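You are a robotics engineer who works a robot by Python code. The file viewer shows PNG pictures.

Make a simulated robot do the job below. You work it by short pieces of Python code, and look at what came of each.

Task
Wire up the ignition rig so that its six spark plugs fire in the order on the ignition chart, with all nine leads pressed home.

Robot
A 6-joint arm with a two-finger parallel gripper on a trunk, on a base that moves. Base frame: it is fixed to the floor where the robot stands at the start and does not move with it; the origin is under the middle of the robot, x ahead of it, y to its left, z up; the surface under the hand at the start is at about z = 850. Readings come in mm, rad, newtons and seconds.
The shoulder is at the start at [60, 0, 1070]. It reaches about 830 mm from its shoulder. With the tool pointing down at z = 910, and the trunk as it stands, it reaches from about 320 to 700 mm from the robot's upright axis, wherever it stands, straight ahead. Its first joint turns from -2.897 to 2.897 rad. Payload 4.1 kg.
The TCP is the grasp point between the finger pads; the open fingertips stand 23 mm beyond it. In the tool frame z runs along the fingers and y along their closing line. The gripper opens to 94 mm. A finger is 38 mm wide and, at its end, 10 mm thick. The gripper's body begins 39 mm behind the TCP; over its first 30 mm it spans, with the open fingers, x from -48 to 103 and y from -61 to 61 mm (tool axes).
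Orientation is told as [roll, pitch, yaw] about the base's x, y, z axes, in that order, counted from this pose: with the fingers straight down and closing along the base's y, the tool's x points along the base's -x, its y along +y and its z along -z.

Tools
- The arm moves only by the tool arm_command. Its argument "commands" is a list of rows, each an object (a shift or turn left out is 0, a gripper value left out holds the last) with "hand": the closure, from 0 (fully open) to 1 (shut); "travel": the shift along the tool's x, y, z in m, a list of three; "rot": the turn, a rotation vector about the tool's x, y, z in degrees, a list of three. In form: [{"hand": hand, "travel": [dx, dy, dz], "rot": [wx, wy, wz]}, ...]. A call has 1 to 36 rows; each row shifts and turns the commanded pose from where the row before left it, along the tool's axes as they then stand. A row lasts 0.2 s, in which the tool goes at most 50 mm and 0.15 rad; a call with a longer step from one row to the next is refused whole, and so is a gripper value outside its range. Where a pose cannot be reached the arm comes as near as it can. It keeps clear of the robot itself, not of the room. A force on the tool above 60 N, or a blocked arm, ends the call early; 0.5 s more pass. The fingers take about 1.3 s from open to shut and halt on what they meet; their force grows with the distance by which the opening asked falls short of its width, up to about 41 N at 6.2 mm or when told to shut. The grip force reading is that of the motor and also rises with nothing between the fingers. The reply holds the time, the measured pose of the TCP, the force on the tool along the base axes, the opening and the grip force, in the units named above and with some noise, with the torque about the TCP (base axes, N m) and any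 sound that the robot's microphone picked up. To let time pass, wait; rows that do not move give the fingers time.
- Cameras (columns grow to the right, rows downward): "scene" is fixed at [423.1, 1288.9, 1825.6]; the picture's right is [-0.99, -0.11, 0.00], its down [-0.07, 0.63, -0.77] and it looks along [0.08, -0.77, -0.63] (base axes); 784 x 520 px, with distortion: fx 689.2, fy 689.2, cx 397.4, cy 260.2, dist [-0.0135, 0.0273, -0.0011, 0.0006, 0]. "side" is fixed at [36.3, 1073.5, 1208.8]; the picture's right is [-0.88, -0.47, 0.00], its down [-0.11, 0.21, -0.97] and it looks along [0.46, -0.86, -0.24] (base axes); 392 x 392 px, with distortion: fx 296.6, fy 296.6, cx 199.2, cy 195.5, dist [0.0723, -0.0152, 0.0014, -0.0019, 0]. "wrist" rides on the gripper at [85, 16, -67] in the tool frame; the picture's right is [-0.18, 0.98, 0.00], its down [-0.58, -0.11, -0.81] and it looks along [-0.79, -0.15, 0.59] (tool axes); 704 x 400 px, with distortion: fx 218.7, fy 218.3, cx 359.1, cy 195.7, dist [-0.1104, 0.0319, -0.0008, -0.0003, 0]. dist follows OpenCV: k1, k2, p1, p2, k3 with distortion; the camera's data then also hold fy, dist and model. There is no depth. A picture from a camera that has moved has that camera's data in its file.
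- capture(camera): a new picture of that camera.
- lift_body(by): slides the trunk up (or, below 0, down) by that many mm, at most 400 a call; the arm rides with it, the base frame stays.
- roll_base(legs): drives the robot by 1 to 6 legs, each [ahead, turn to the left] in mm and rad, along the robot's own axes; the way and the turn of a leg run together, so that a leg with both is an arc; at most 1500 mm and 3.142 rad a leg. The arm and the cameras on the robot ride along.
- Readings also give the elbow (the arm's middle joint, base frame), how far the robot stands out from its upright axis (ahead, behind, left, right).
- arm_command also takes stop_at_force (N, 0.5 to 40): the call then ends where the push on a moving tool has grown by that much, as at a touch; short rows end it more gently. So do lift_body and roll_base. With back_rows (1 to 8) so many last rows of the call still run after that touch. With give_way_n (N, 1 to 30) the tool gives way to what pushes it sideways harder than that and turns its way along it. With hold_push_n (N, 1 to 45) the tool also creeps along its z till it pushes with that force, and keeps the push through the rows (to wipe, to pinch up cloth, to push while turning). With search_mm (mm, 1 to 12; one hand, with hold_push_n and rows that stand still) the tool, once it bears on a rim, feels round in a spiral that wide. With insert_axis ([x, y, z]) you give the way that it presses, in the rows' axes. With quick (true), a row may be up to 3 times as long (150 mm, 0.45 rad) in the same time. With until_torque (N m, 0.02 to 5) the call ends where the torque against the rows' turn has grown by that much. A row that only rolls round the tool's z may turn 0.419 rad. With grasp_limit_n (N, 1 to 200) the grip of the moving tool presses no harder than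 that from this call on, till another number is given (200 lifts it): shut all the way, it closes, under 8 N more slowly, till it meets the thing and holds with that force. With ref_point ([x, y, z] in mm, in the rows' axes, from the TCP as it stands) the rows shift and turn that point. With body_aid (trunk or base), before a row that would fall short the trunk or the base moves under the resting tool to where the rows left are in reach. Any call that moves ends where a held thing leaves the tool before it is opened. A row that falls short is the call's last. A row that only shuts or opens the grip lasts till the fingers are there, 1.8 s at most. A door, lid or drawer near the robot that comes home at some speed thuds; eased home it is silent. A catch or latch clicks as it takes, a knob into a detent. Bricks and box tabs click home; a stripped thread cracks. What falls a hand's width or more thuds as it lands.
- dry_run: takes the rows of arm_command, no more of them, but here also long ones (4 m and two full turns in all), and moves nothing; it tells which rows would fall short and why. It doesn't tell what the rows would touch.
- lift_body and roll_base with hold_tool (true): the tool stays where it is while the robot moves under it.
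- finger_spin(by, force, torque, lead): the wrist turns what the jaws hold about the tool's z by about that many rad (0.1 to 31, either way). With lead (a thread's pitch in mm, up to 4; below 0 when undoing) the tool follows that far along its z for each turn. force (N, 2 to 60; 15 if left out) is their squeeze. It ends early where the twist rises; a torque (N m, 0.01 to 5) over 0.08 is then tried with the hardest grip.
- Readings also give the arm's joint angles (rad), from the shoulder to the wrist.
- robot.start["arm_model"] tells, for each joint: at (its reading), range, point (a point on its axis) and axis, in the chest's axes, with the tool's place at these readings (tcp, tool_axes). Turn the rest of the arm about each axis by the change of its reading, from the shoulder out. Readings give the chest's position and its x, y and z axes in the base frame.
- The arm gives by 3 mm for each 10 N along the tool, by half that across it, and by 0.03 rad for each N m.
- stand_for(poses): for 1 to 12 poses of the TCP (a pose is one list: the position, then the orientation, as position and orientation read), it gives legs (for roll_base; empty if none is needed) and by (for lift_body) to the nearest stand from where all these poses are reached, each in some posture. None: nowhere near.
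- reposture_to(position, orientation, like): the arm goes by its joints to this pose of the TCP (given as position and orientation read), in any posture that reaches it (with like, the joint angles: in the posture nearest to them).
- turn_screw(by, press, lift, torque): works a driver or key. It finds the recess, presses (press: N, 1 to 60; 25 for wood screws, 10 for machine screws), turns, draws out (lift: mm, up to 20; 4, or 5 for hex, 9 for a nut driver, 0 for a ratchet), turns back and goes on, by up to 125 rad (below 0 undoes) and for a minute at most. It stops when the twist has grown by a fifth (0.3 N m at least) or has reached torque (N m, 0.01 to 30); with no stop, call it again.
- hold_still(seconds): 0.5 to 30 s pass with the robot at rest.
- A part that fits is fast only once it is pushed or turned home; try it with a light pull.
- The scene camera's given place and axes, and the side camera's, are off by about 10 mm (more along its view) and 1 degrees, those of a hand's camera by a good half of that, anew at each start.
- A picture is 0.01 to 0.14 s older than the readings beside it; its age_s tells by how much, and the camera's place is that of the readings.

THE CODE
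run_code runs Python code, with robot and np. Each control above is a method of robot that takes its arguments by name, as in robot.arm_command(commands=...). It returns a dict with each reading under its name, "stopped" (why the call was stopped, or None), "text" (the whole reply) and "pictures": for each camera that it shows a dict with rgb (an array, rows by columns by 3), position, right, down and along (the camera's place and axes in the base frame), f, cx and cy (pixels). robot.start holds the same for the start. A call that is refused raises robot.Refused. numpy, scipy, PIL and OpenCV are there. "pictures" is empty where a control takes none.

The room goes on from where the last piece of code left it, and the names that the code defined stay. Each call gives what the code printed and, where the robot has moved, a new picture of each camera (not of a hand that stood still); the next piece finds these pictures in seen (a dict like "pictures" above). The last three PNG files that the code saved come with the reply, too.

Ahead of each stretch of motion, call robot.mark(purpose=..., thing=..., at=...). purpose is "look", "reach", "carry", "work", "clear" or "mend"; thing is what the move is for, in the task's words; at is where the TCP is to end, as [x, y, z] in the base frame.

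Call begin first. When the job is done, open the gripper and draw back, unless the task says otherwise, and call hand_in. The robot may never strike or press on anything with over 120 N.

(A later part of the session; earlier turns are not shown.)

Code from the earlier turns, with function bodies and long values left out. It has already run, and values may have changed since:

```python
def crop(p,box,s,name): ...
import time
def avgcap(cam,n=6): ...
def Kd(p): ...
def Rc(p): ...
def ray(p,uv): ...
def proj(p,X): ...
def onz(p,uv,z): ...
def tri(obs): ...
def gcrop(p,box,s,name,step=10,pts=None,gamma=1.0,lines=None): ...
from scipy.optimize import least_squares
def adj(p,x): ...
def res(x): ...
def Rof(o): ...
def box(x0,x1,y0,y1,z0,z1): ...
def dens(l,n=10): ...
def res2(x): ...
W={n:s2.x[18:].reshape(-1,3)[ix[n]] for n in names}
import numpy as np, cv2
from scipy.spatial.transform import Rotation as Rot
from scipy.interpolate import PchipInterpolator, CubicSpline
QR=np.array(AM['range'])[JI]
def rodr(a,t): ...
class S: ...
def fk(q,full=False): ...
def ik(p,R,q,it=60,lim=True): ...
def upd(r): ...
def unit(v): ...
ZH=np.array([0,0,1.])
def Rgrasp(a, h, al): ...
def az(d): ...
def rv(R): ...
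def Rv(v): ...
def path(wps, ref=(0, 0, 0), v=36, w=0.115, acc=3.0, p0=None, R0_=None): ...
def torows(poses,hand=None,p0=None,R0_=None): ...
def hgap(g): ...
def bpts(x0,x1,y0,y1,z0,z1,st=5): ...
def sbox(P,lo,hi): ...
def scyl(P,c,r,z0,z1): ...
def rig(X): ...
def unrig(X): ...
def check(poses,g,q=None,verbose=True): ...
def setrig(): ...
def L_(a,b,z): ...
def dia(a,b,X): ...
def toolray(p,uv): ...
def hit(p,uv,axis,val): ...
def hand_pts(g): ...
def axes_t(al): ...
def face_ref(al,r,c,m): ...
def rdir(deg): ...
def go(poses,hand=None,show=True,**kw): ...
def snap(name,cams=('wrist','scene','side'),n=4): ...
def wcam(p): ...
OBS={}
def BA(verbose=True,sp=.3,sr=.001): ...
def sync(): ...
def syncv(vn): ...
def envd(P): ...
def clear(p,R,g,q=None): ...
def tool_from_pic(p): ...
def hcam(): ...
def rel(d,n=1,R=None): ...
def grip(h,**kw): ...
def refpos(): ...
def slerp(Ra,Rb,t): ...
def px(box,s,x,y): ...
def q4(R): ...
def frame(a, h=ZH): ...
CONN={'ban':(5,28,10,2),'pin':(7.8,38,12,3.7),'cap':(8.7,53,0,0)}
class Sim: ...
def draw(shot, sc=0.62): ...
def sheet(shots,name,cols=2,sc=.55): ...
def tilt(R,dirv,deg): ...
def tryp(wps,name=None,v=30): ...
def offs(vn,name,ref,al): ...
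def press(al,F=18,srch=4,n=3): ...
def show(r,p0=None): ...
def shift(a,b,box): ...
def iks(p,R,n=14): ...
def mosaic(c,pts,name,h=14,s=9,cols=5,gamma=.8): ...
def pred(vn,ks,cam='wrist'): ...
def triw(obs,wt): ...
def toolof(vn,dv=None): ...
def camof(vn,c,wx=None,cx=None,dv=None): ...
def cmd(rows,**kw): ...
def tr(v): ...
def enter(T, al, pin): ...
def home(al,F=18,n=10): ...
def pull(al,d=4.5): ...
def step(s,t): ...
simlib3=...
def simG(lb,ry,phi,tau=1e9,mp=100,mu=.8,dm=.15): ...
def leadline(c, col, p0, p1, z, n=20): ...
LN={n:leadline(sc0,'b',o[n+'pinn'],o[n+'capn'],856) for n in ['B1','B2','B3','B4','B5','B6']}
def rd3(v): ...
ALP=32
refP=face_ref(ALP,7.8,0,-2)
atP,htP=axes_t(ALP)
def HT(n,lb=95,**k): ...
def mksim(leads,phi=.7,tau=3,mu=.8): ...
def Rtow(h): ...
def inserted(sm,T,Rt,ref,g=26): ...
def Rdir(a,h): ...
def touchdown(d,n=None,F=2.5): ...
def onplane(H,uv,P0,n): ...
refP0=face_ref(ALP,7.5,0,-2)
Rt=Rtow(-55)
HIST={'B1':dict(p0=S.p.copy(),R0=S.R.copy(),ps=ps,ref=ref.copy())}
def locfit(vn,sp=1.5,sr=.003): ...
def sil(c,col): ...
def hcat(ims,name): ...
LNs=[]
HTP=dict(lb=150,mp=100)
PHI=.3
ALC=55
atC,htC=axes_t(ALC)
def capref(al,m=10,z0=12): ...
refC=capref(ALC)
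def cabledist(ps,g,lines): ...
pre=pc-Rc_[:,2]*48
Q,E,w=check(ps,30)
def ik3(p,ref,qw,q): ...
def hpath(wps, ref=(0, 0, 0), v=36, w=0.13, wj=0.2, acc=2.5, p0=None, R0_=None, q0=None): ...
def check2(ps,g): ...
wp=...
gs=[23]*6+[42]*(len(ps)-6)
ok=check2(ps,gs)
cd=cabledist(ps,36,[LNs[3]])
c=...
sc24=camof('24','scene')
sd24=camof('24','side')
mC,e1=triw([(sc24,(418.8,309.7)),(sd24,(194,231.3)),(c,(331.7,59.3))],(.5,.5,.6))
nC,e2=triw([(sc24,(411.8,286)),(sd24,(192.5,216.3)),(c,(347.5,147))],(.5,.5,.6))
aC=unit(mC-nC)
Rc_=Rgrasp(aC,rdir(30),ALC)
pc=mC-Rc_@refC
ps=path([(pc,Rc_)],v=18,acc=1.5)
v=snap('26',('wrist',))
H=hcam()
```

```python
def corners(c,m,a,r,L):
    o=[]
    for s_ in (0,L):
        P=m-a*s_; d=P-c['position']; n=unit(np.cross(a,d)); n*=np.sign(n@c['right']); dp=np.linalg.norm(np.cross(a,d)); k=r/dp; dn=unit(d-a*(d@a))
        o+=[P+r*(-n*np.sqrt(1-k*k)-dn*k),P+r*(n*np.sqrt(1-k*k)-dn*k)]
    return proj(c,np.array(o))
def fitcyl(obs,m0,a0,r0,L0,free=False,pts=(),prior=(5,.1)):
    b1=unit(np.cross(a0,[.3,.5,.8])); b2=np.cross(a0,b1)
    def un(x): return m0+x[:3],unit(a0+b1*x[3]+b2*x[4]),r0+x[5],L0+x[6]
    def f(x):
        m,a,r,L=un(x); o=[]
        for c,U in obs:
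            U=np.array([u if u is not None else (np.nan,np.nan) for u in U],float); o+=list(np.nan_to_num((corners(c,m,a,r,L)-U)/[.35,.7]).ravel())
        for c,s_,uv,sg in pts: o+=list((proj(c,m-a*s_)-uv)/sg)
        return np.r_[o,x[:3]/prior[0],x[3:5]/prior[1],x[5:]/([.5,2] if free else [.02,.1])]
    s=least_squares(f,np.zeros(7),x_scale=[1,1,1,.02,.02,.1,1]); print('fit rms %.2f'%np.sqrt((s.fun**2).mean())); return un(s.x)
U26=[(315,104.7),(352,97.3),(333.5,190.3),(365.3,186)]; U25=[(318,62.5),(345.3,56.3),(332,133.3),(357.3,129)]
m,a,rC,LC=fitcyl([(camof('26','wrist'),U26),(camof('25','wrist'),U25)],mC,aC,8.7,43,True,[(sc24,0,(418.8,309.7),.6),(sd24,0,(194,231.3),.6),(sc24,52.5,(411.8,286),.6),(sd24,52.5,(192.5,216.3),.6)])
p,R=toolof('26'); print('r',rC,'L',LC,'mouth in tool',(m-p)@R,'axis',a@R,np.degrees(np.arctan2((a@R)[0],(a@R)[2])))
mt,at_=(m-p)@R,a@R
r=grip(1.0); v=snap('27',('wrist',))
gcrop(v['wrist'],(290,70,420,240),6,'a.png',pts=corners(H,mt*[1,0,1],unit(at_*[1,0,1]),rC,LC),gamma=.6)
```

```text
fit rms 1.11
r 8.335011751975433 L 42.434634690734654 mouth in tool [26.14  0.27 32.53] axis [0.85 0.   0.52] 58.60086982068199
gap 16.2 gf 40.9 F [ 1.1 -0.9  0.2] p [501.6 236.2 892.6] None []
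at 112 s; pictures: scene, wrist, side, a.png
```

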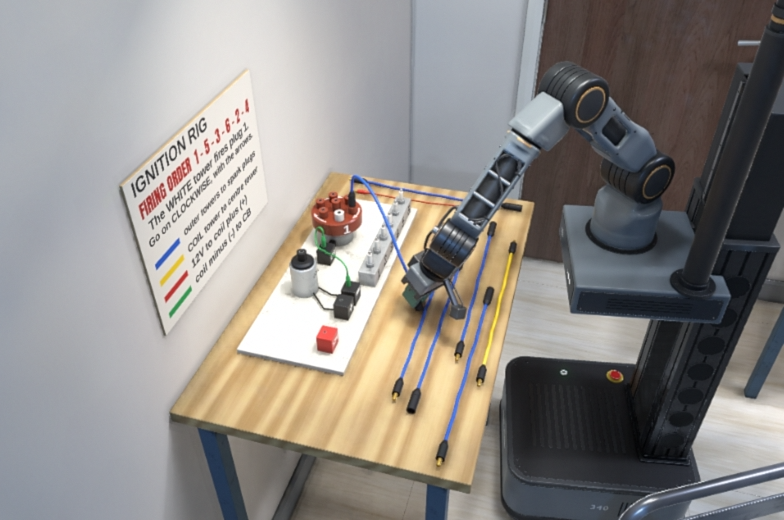

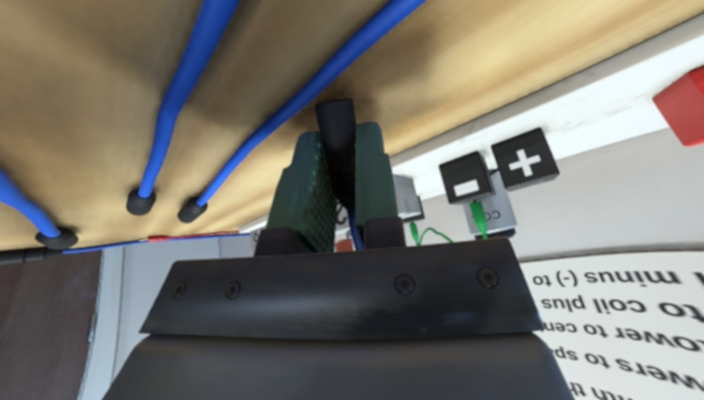

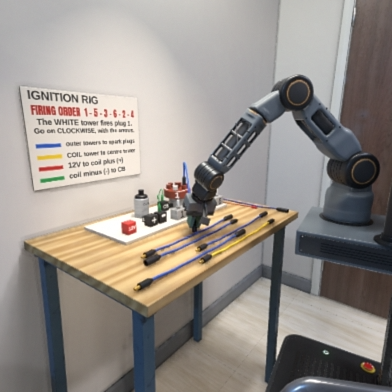

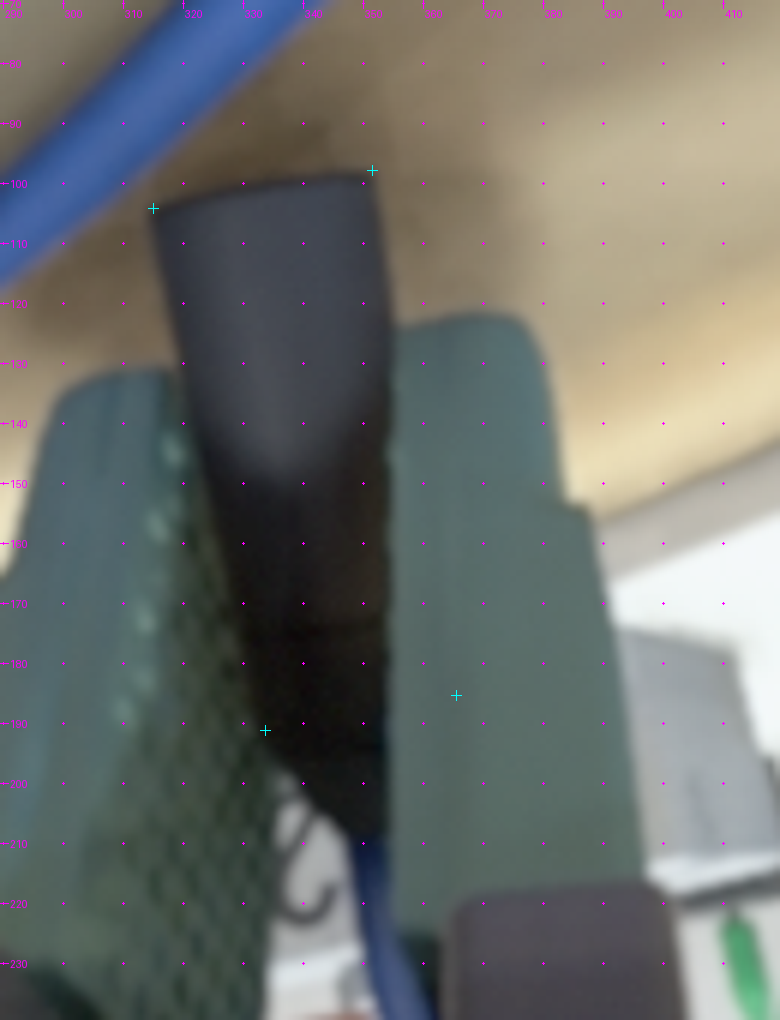

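```python
CONN['cap']=(8.5,52.5,0,0); CONN['pin']=(7.5,38,14,3.2)
al=57.5; at,ht=axes_t(al); ref=np.array([26.1,0,32.4]); sync(); f0=refpos()
def HT(n,**k): 
    d=dict(P=LN[n].copy(),ends=('pin','pin' if n=='Y' else 'cap'),r=3.7,rho=.06,L=356.,**HTP); d.update(k); return d
def mksim(leads,mu=.8):
    sm=Sim(leads,seg=20,mu=mu,dm=.15); sm.phi=PHI; sm.tau=3; sm.hand(S.p+[0,0,600],S.R,15); sm.step(.02); return sm
h=HIST['B1']; sm=mksim({'B1':HT('B1')}); sm.hand(h['p0'],h['R0'],15); sm.grab('B1A',h['ref']-38*atP,atP); sm.run(h['ps']); sm.step(2); inserted(sm,'T6',Rt,h['ref']); sm.hand(S.p,S.R,17); sm.grab('B1B',ref-52.5*at,at); sm.run([(S.p,S.R)]*3); st=sm.save()
shots=[]; PS={}
for hd in (-10,20):
    Rq=Rgrasp(-ZH,rdir(hd),al); tgt=W['p4']+[0,0,10]; qs=iks(tgt-Rq@ref,Rq); print(qs)
    qe=min(qs,key=lambda q:np.abs(q-S.q).max())
    wp=[(f0+[0,0,40]+S.u*8,.08),(unrig([-185,70,955]),.6),(tgt+[0,0,4]-S.u*10+S.v*8,.97),(tgt,Rq,qe)]
    ps=hpath(wp,ref,v=32); check2(ps,17); PS[hd]=(ps,Rq)
    sm.load(st); sm.run(ps); sm.run([(W['p4']+[0,0,z]-Rq@ref,Rq) for z in (10,10,5,-5,-15,-25,-31,-31,-31)]); shots.append(sm.shot()); sm.held=None; sm.run([(W['p4']+[0,0,-31]-Rq@ref-Rq[:,2]*z,Rq) for z in (10,40,80,120)]); sm.step(2); shots.append(sm.shot())
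sheet(shots,'a.png',2,.5)
```

```text
[array([-0.05,  0.38,  2.19,  0.09, -0.43, -0.06])]
rows 14 err 0.0 limit margin 0.35 j6 -0.43 0.59 end [-0.05  0.38  2.19  0.09 -0.43 -0.06] {'finger': (17.1, 'table', 0), 'body': (66.8, 'table', 0), 'cam': (61.6, 'table', 0), 'arm': (151.1, 'table', 0)}
[array([-0.25,  0.45,  2.06, -1.86,  0.66,  2.41]), array([-0.25,  0.45,  2.06,  1.28, -0.66, -0.73])]
rows 12 err 0.0 limit margin 0.47 j6 0.6 0.66 end [-0.25  0.45  2.06 -1.86  0.66  2.41] {'finger': (17.2, 'table', 0), 'body': (62.6, 'p3', 11), 'cam': (60.7, 'table', 0), 'arm': (150.4, 'table', 0)}
at 112 s; pictures: a.png
```

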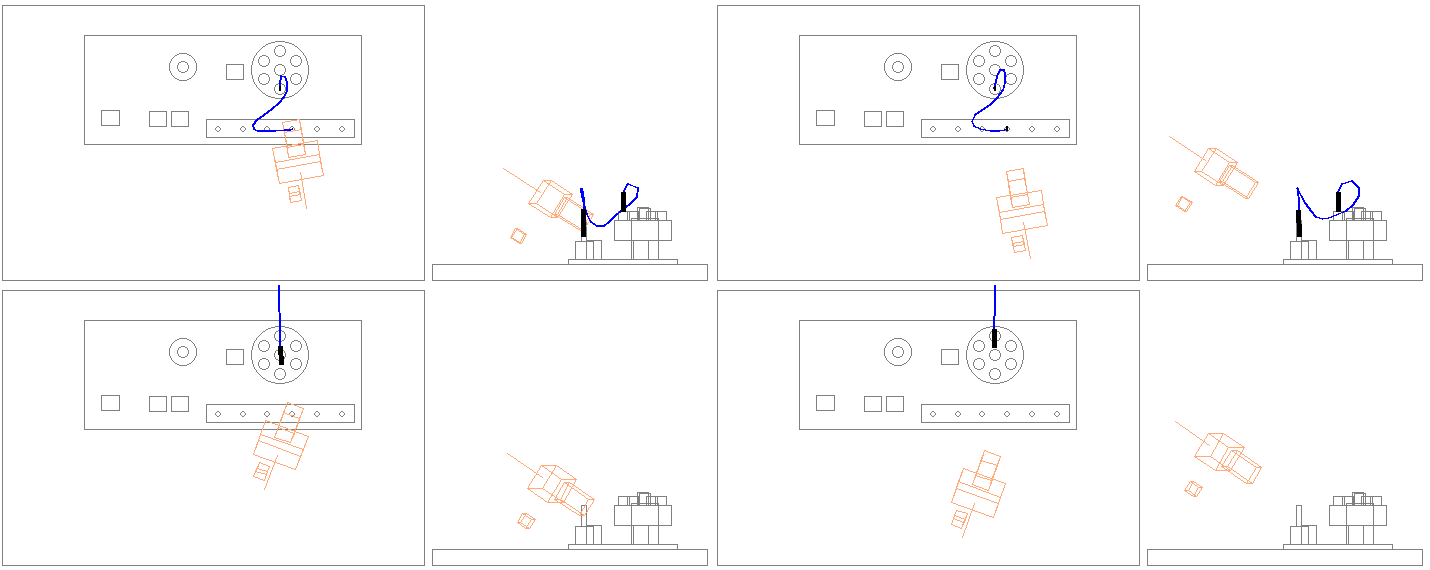

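```python
def moveend(sm,e,neck,a,T=1.0):  # rig axes; bring a lead's end smoothly to a given place
    sm.fix(e); p0,R0_=sm.pose(e); cur=R0_[:,0]*(-1 if e[-1]=='A' else 1); w=Rot.align_vectors([a],[cur])[0].as_rotvec(); n=int(T/.01)
    for i in range(n):
        t=(1-np.cos(np.pi*(i+1)/n))/2; sm.setm(e+'m',p0+(neck-p0)*t,Rv(w*t)@R0_); sm.step(.01)
def take(sm,e,p,R,ref,at,g):
    kind=sm.L[e[:-1]]['ends'][e[-1]=='B']; nk=ref-CONN[kind][1]*at
    sm.hand(p+[0,0,900],R,g); moveend(sm,e,rig(p+R@nk),S.Rr.T@R@at); sm.hand(p,R,g); sm.grab(e,nk,at); sm.step(.2)
def finish(sm,P,Rq,ref,zs,back=(10,40,80,120)):
    sm.run([(P+[0,0,z]-Rq@ref,Rq) for z in zs]); a=sm.shot(); sm.held=None; sm.run([(P+[0,0,zs[-1]]-Rq@ref-Rq[:,2]*z,Rq) for z in back]); sm.step(1.5); return a,sm.shot()
ZC=(10,10,10,5,0,-8,-16,-24,-31,-31,-31); ZT=(22,22,22,16,10,5,0,0,0)
sm=mksim({'B1':HT('B1')}); take(sm,'B1A',h['p0'],h['R0'],h['ref'],atP,15); sm.run(h['ps']); sm.step(2); finish(sm,W['T6'],Rt,h['ref'],ZT); take(sm,'B1B',S.p,S.R,ref,at,17); st=sm.save(); shots=[]
for hd in PS:
    ps,Rq=PS[hd]; sm.load(st); sm.run(ps); shots+=finish(sm,W['p4'],Rq,ref,ZC)
sheet(shots,'a.png',2,.5)
```

```text
at 112 s; pictures: a.png
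```

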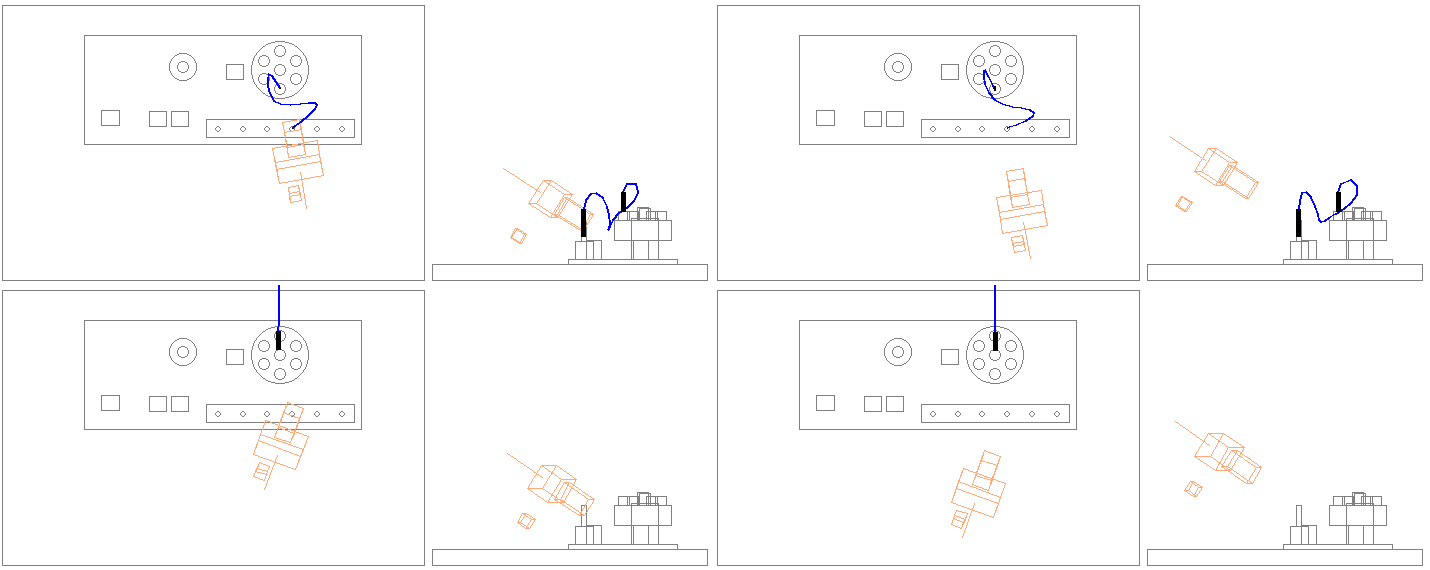

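```python
simlib3=simlib3.replace('armature="2e-7"','armature="{k*dm*.006}"').replace('solref=".004 1" solimp=".9999 .9999 .001"','solref=".008 1" solimp=".9995 .9995 .001"'); exec(simlib3); CONN['cap']=(8.5,52.5,0,0); CONN['pin']=(7.5,38,14,3.2)
t0=time.time()
sm=mksim({'B1':HT('B1')}); take(sm,'B1A',h['p0'],h['R0'],h['ref'],atP,15); sm.run(h['ps']); sm.step(2); finish(sm,W['T6'],Rt,h['ref'],ZT); print(sm.end('B1B'),sm.end('B1A')); take(sm,'B1B',S.p,S.R,ref,at,17); st=sm.save(); shots=[]
for hd in PS:
    ps,Rq=PS[hd]; sm.load(st); sm.run(ps); shots+=finish(sm,W['p4'],Rq,ref,ZC)
sheet(shots,'a.png',2,.5); print(time.time()-t0)
```

```text
(array([-226.36,  167.78,  897.19]), array([-0.5 ,  0.28, -0.82])) (array([-37.85,   0.  , 995.12]), array([ 0., -0., -1.]))
17.312042474746704
at 112 s; pictures: a.png
```

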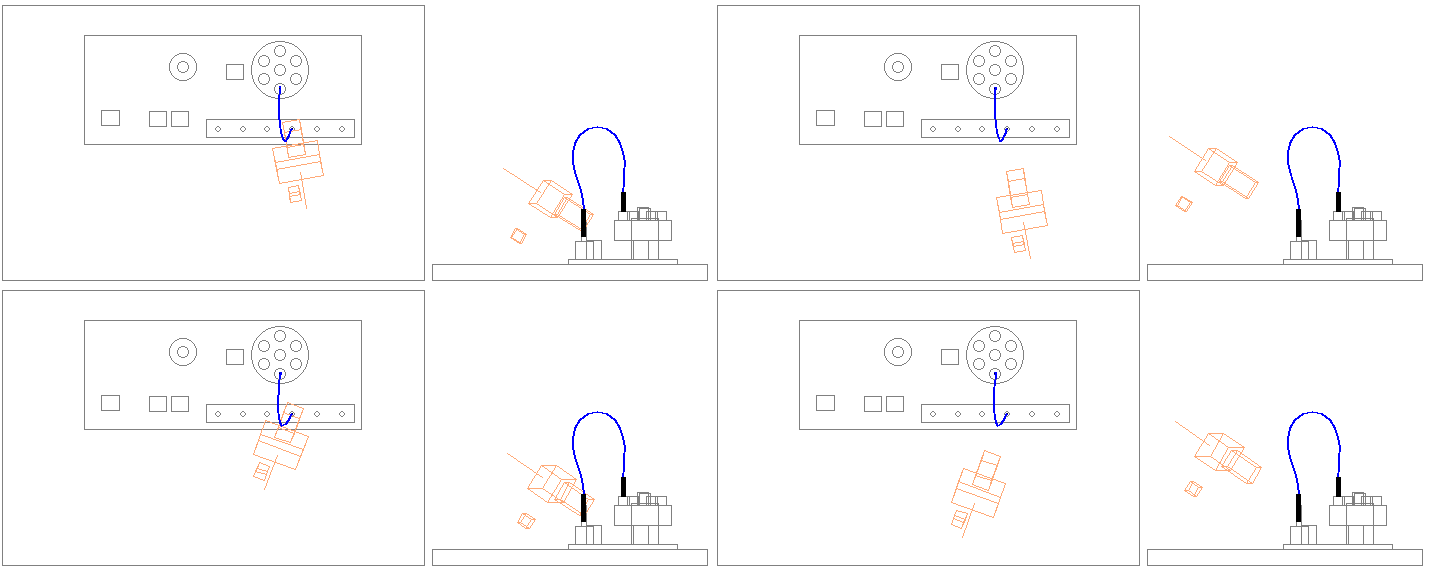

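```python
ps,Rq=PS[20]; HIST['B1c']=dict(p0=S.p.copy(),R0=S.R.copy(),ps=ps,ref=ref.copy(),at=at.copy(),Rq=Rq)
robot.mark(purpose='carry',thing='blue lead',at=(W['p4']-[0,0,31]-Rq@ref).tolist())
r=go(ps); v=snap('28'); c=camof('28','wrist')
gcrop(c,(200,0,480,160),5,'a.png',pts=np.r_[proj(c,np.array([W['p%d'%i] for i in (3,4,5)])),corners(H,ref,at,rC,LC)[:2]],gamma=.7)
```

```text
t 114.7 p [575.8  28.8 986.8] err [ 2.25  0.09 -1.25] [0.29 0.2  0.11] F [-0.6  0.5 -0.3] M [-0.04, -0.01, -0.01] gap 16.2 gf 41.3 q [-0.25  0.46  2.05 -1.86  0.65  2.41] cz 1069.6 | None ["joints allow a turn about the tool's z of: [0.524, -5.411]"]
at 115 s; pictures: scene, wrist, side, a.png
```

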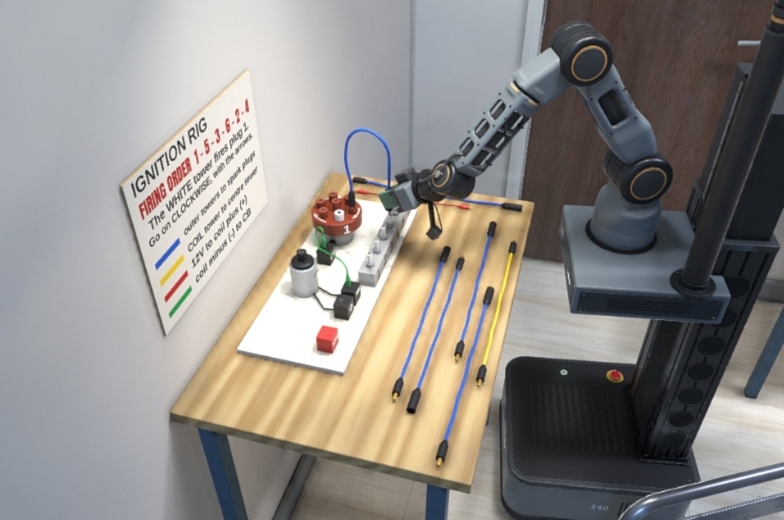

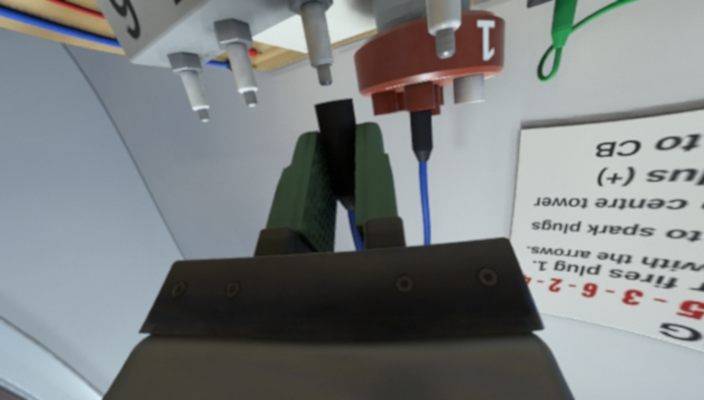

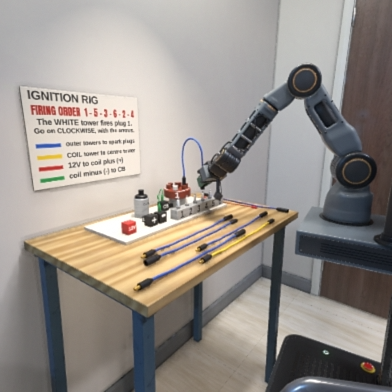

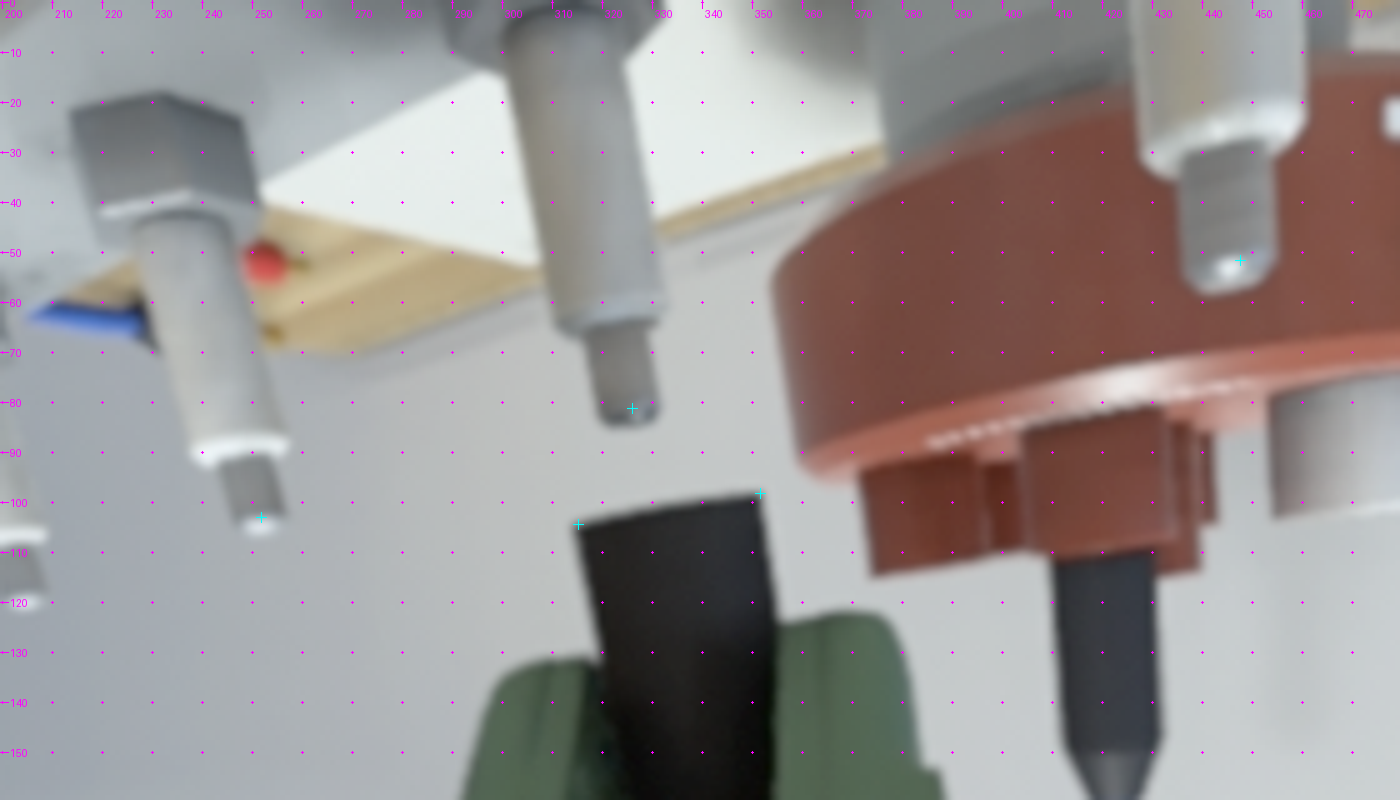

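```python
OBS[('28','wrist')]={'p3':(446.3,56),'p4':(325.7,84),'p5':(251.7,105.5),'p6':(204.3,120.7),'p3c':(444.3,29),'p4c':(321.7,64.3),'p5c':(247.7,89.7),'T6':(420,110.7,1)}
BA(False,sp=1.1,sr=.003); locfit('28'); T=offs('28','p4',ref,al); print(rig(W['p4']),rig(W['p4c']))
def lower(T,al,depth,fast,F=4):
    at,_=axes_t(al); d=T@at; lat=T-at*d; p0=S.p.copy(); f=max(d+fast,0)
    rows=[tr(lat*.6+at*f*.3),tr(lat*.4+at*f*.7)]; rest=d+depth-f; n=int(np.ceil(rest/3.)); rows+=[tr(at*rest/n)]*n if n>0 else []
    r=cmd(rows,stop_at_force=F); S.depth=(S.p-p0)@(S.R@at)-d; print('depth %.1f'%S.depth); return r
robot.mark(purpose='work',thing='blue lead',at=(W['p4']-[0,0,31]-Rq@ref).tolist())
r=lower(T,al,22,-2); pre=S.p.copy()
v=snap('29',('wrist',)); gcrop(v['wrist'],(270,30,400,160),5,'a.png',gamma=.6)
```

```text
cost 107.7 n 800 wx [ 5.53 -1.75 10.59 -0.29  0.13  0.06] cam in tool [ 76.4   20.86 -59.04]
dv [ 0.05  0.44 -1.18 -0.01  0.03  0.07] res [-0.1, 0.2, -0.1, 0.3, 0.0, 0.1, 0.3, -0.3, 0.1, -0.3, 0.1, -0.1, -0.2, 0.0, 0.1, -0.4]
p4 along 7.47  toward hand 1.60  y -1.76 | tool(fit)-reading [ 0.05  0.44 -1.18]
[-117.07  -24.77  938.66] [-117.08  -24.79  930.37]
t 116.9 moved [ -2.4   -0.81 -17.  ] F [-0.44 -0.99  0.9 ] M [-0.02 -0.05 -0.02] gap 16.2 ["stopped in row 8: the force on the tool changed by as much as was asked; the commanded pose now lies on the row's line, as far along as the tool got"]
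depth 9.5
at 117 s; pictures: scene, wrist, side, a.png
```

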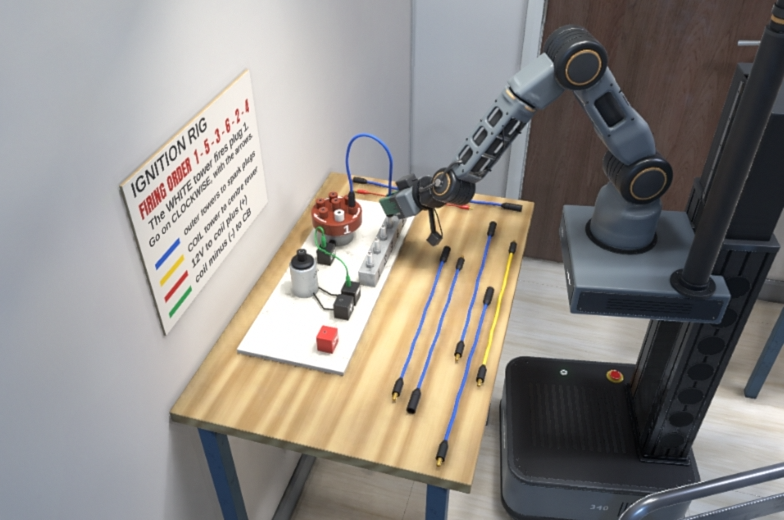

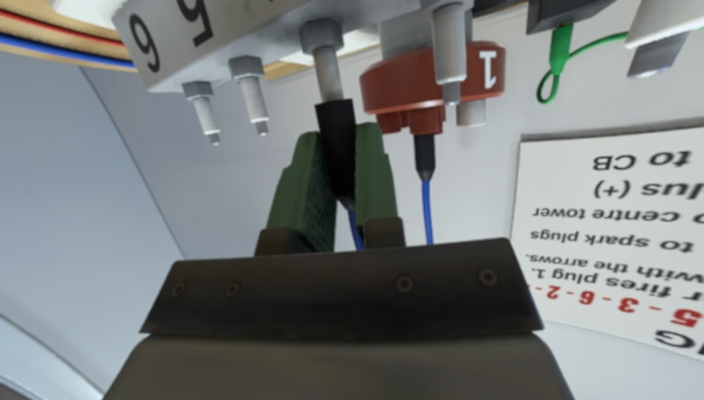

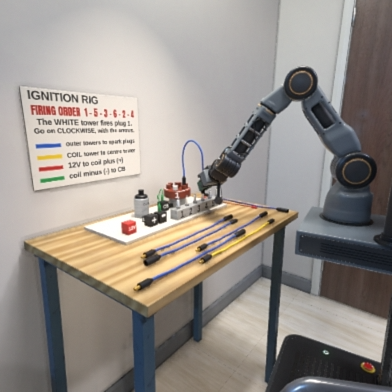

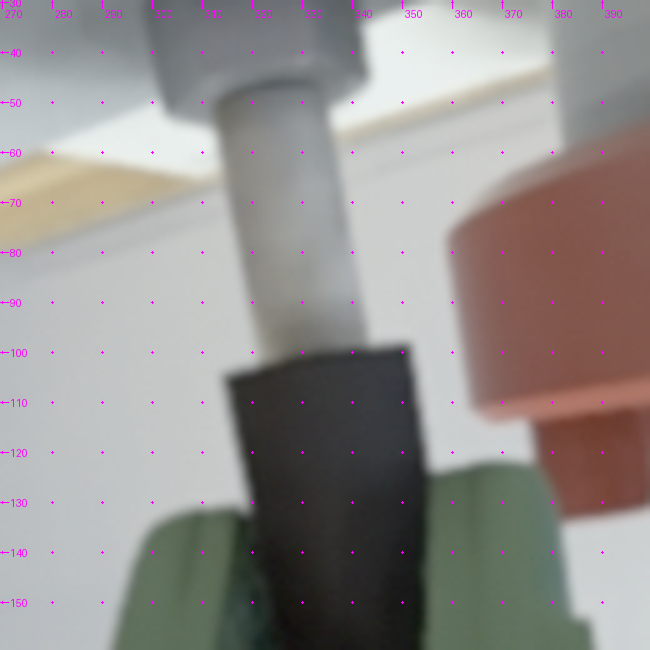

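```python
r=press(al,F=26,srch=3); print('depth',S.depth+(S.p-pre)@(S.R@at),'lat (toward hand, y)',(S.p-pre)@(S.R@ht),(S.p-pre)@S.R[:,1])
v=snap('30',('wrist',)); gcrop(v['wrist'],(270,30,400,160),5,'a.png',gamma=.6)
```

```text
moved [  1.09  -1.03 -21.9 ] F [-2.88 -0.99  3.9 ] M [-0.02, 0.1, -0.02] gap 16.2 t 123.1
mean force: [1.92, -1.44, 8.23]
joints allow a turn about the tool's z of: [0.349, -5.585]
the tool went since the first touch: [1.1, -0.4, -21.9]
heard: snap
stopped in row 3: it sank and bears again, or is held from two sides; the commanded pose is now the measured one
depth 31.457363094208525 lat (toward hand, y) -0.7990262486313536 -0.5803572131535958
at 123 s; pictures: scene, wrist, side, a.png
```

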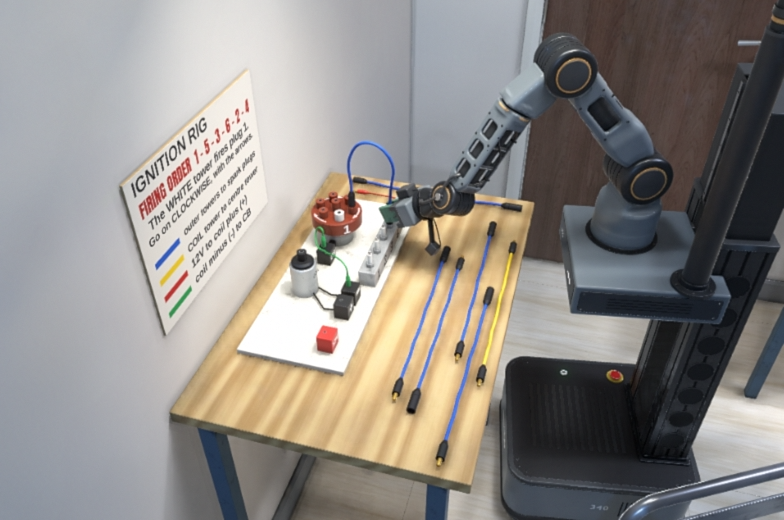

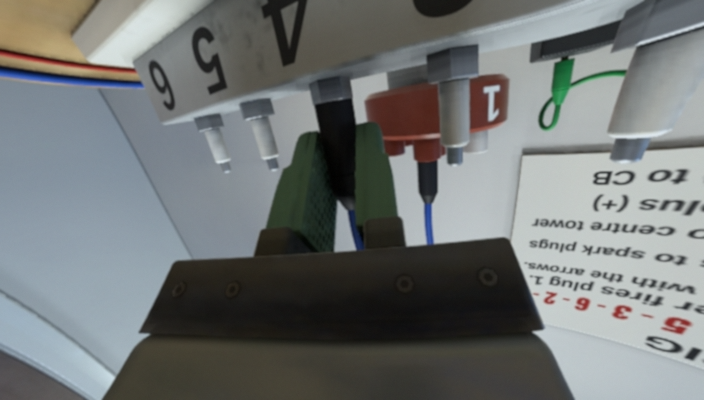

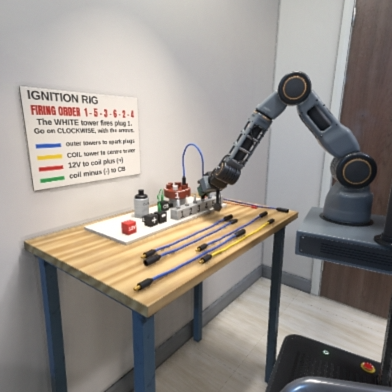

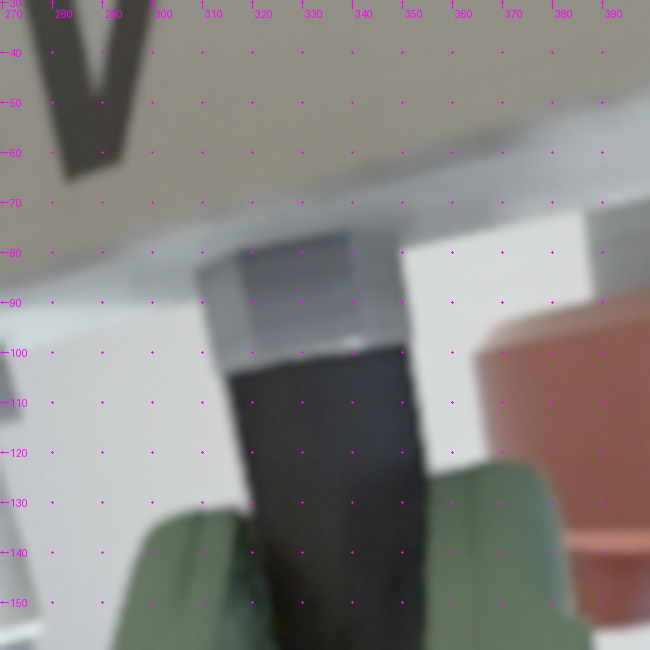

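```python
import inspect
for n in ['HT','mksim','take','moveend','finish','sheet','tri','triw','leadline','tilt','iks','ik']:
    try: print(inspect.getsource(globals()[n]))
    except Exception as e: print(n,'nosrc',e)
sm_=mksim({'B2':HT('B2')})
print(type(sm_))
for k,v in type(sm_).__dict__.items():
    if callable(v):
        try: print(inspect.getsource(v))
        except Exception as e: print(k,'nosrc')
print({k:type(v) for k,v in HIST.items()})
print(al,ref,ALP,refP,refP0,atP,htP)
```

```text
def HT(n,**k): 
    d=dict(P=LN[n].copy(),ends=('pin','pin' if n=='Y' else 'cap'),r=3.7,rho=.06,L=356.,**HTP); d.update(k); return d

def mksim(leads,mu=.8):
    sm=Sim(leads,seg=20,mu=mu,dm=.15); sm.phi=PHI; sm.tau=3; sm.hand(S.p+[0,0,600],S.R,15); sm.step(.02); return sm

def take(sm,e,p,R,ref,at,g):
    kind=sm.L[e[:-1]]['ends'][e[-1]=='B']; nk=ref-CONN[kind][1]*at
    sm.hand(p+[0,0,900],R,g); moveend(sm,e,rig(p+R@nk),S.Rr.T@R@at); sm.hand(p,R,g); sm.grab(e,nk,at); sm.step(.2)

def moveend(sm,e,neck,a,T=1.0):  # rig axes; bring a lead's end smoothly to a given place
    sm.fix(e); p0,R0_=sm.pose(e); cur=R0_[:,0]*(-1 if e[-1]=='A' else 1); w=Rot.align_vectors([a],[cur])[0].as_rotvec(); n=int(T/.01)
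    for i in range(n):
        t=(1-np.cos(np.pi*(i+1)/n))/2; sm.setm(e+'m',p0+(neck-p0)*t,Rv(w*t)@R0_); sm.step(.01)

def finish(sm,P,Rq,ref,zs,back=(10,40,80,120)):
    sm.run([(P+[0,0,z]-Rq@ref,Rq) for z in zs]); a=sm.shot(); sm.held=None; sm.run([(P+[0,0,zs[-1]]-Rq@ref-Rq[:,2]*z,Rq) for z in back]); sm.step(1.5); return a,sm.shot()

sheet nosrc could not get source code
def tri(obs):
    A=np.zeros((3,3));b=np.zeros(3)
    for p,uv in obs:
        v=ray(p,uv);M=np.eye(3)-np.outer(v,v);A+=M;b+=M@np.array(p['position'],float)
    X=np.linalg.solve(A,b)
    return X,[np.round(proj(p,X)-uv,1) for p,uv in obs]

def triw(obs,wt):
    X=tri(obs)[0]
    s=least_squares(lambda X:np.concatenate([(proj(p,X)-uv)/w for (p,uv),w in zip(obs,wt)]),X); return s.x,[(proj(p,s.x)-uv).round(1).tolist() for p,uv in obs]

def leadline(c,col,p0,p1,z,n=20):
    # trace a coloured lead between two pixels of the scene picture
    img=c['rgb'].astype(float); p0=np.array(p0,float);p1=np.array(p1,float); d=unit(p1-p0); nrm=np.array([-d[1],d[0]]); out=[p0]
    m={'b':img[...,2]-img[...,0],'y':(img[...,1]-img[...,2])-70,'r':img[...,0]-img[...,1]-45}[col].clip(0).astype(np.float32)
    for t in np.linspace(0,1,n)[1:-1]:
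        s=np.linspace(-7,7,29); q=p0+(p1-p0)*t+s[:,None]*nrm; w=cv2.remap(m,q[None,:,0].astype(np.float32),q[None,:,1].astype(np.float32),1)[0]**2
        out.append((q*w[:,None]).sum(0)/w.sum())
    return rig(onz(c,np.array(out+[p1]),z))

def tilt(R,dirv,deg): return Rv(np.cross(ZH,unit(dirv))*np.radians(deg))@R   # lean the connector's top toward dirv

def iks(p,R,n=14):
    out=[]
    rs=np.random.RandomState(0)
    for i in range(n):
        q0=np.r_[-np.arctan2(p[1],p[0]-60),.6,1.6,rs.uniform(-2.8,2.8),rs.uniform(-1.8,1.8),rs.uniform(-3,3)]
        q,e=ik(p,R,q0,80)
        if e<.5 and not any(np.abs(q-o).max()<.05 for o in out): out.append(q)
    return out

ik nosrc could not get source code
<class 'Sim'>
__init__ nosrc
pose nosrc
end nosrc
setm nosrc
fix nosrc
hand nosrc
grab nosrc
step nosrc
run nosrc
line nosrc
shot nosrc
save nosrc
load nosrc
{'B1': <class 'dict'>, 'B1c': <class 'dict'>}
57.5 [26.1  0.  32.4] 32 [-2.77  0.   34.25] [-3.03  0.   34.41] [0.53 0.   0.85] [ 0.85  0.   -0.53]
at 123 s; pictures: none, as the robot has not moved
```

```python
robot.mark(purpose='work',thing='blue lead cap on spark plug 4 (light pull check)',at=S.p.tolist())
sync(); print(S.F)
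r=pull(al,4.5)
snap('31')
c=camof('31','scene'); gcrop(c,(150,130,660,440),2.4,'a.png',step=0)
```

```text
[-3.  -0.5  3.9]
t 124.0 moved [ 0.31 -0.05  0.3 ] F [ -2.99  -2.12 -10.9 ] M [0.   0.17 0.  ] gap 16.2 ['mean force: [-2.51, -0.51, -10.18]']
at 124 s; pictures: scene, wrist, side, a.png
```

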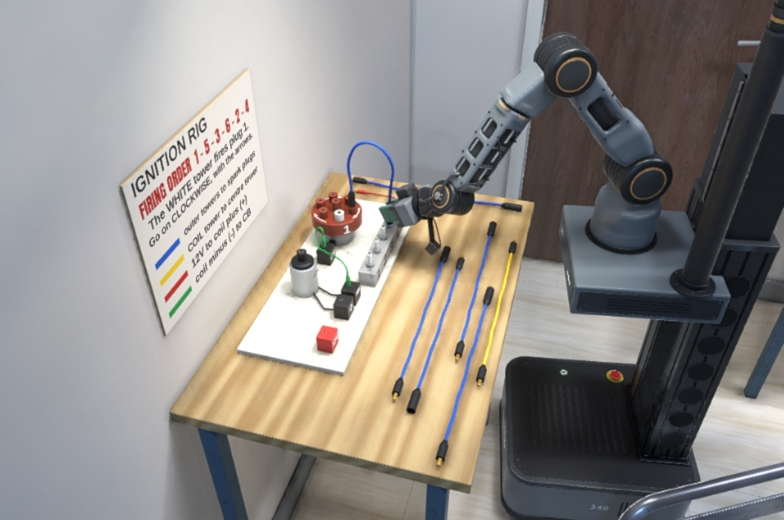

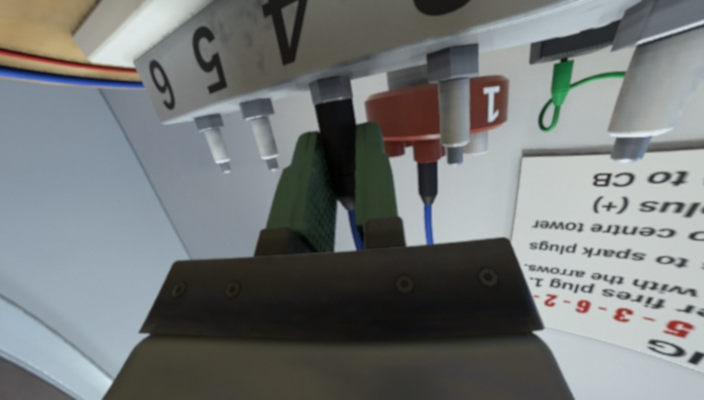

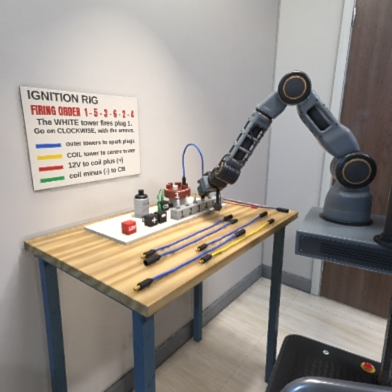

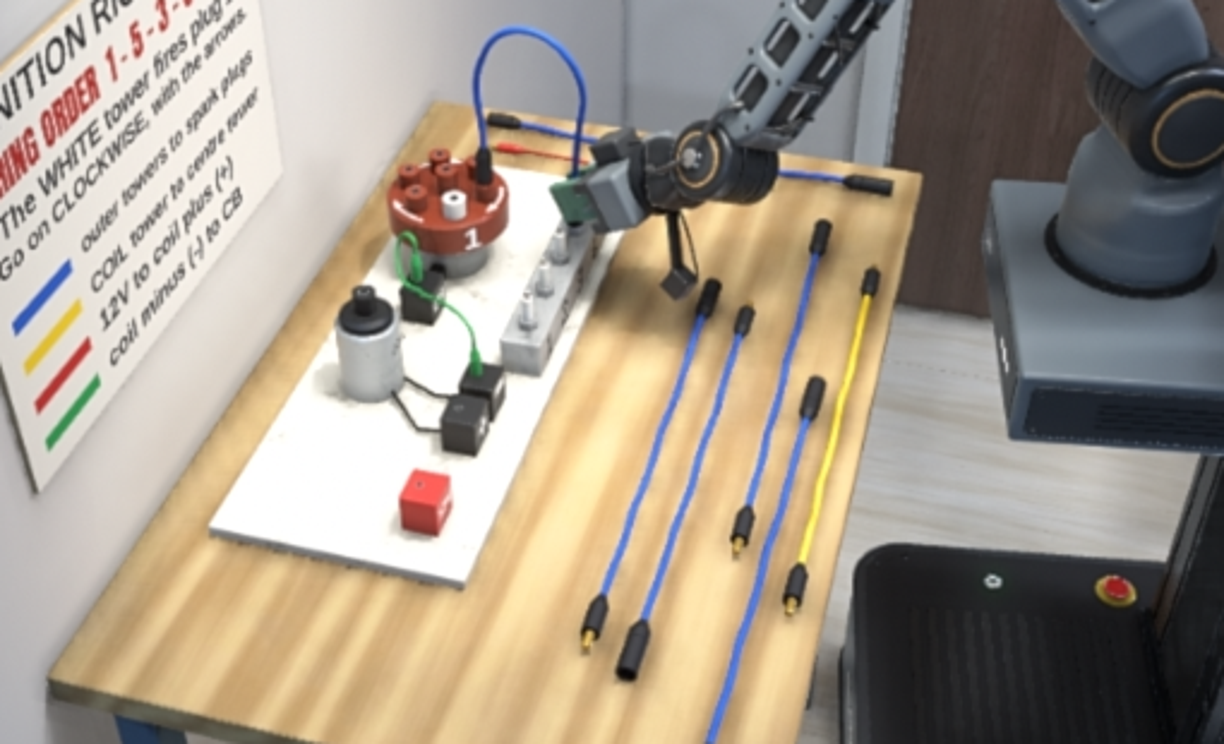

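```python
S.done.add('p4')
print(QR)
print({k:np.round(rig(W[k]),1) for k in ['Ymn','Ypn','Ypp','TC','coil']})
print(LN['Y'].round(0)); print(CONN)
import re
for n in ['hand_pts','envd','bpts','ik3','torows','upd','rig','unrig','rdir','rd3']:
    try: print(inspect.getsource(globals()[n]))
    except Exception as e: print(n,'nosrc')
print(HIST['B1']['ref'],len(HIST['B1']['ps']))
for p,R in HIST['B1']['ps'][::3]: print(rig(p+R@HIST['B1']['ref']).round(0),(S.Rr.T@R@atP).round(2),(S.Rr.T@R@htP).round(2))
```

```text
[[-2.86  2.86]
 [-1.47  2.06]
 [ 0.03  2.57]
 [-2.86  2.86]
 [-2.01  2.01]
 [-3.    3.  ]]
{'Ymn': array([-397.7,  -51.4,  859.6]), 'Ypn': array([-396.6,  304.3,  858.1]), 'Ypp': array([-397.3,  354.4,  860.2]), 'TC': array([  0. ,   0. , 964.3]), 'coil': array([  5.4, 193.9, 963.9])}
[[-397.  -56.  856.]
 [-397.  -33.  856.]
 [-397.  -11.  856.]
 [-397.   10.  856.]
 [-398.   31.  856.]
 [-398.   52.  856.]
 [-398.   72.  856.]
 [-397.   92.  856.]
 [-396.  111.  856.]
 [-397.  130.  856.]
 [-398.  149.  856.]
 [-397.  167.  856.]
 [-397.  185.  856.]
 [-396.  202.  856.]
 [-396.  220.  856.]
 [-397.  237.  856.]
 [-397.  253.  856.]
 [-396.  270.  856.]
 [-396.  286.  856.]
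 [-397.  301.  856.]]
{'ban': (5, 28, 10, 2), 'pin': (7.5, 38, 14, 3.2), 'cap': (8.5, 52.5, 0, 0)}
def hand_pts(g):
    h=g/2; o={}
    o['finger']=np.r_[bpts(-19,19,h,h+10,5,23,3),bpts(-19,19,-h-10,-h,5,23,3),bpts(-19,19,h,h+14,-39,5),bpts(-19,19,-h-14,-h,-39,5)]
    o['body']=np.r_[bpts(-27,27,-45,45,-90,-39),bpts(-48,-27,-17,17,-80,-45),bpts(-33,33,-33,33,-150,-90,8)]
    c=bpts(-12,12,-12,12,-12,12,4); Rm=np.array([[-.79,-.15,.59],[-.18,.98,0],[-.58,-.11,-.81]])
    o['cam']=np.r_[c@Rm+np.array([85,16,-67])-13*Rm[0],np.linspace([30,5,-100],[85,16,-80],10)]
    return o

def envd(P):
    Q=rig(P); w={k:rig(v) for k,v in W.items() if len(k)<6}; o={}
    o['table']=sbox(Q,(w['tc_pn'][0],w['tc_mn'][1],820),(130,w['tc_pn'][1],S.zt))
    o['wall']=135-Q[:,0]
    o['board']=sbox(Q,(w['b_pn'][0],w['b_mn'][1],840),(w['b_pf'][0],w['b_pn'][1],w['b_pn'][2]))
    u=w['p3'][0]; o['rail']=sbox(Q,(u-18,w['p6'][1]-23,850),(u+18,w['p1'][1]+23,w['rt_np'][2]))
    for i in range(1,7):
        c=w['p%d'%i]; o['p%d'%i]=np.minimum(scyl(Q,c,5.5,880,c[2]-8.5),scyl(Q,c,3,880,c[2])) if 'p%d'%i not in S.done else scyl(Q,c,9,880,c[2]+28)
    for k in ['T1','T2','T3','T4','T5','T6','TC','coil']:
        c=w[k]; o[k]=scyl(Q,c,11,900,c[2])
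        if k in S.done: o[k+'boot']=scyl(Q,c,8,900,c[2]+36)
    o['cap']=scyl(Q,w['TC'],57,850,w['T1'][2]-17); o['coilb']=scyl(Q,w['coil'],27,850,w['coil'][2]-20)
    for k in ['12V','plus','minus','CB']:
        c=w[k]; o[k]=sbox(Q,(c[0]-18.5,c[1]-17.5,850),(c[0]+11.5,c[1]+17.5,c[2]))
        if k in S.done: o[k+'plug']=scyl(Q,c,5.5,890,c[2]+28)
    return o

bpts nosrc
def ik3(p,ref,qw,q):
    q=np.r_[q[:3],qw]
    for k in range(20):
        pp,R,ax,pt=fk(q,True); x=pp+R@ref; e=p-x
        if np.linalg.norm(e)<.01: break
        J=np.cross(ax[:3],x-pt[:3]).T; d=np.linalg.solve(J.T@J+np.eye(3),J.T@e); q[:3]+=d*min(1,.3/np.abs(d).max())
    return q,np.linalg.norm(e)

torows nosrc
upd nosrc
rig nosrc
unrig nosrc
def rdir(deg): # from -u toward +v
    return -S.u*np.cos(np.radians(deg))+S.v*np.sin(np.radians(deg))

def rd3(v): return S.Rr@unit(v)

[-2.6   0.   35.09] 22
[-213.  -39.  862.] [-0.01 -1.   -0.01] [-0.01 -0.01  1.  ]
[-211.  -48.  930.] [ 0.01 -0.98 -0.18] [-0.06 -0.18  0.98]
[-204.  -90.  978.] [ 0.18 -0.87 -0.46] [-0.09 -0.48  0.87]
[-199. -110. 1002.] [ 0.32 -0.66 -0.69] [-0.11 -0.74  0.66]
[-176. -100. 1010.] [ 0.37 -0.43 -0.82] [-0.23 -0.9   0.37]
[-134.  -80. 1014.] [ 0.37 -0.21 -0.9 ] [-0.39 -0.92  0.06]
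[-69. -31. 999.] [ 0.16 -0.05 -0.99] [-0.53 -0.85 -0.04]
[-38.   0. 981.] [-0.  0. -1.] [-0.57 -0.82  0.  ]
at 124 s; pictures: none, as the robot has not moved
```

```python
c=camof('31','scene'); c2=camof('31','side')
P=[unrig(np.array([-397.5,v,858.3])) for v in (-52,-62,-90,-104)]
uv=proj(c,np.array(P)); uv2=proj(c2,np.array(P)); print(uv,uv2)
u0,v0=uv[1].round().astype(int); a=gcrop(c,(u0-20,v0-20,u0+20,v0+20),16,None,step=5,pts=uv,gamma=.8)
u0,v0=uv2[1].round().astype(int); b=gcrop(c2,(u0-20,v0-20,u0+20,v0+20),16,None,step=5,pts=uv2,gamma=.8)
hcat([a,b],'a.png')
a_=rd3([0,-1,0]); Rpk=Rgrasp(a_,ZH,ALP); F=unrig(np.array([-397.5,-90,858.3])); print(F,F-Rpk@refP)
print(np.round(iks(F-Rpk@refP,Rpk),2))
for h in (-60,-50,55):
    R=Rtow(h); print(h,np.round(iks(W['TC']-R@refP,R),2))
```

```text
[[510.85 252.81]
 [511.48 250.2 ]
 [513.22 243.03]
 [514.07 239.51]] [[268.03 222.19]
 [269.22 221.5 ]
 [272.46 219.62]
 [274.04 218.71]]
[297.65   4.19 858.3 ] [302.2   31.38 878.8 ]
[[-0.59  0.65  2.29 -0.74  1.16 -0.16]
 [-0.59  0.65  2.29  2.4  -1.16  2.98]]
-60 [[ 0.11  0.83  1.19  0.6   0.89 -1.32]
 [ 0.11  0.83  1.19 -2.54 -0.89  1.82]]
-50 [[ 0.09  0.77  1.29  0.58  0.76 -1.15]
 [ 0.09  0.77  1.29 -2.56 -0.76  1.99]]
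55 [[-0.21  0.97  0.93 -0.59  1.17  1.56]
 [-0.21  0.97  0.93  2.55 -1.17 -1.58]]
at 124 s; pictures: a.png
```

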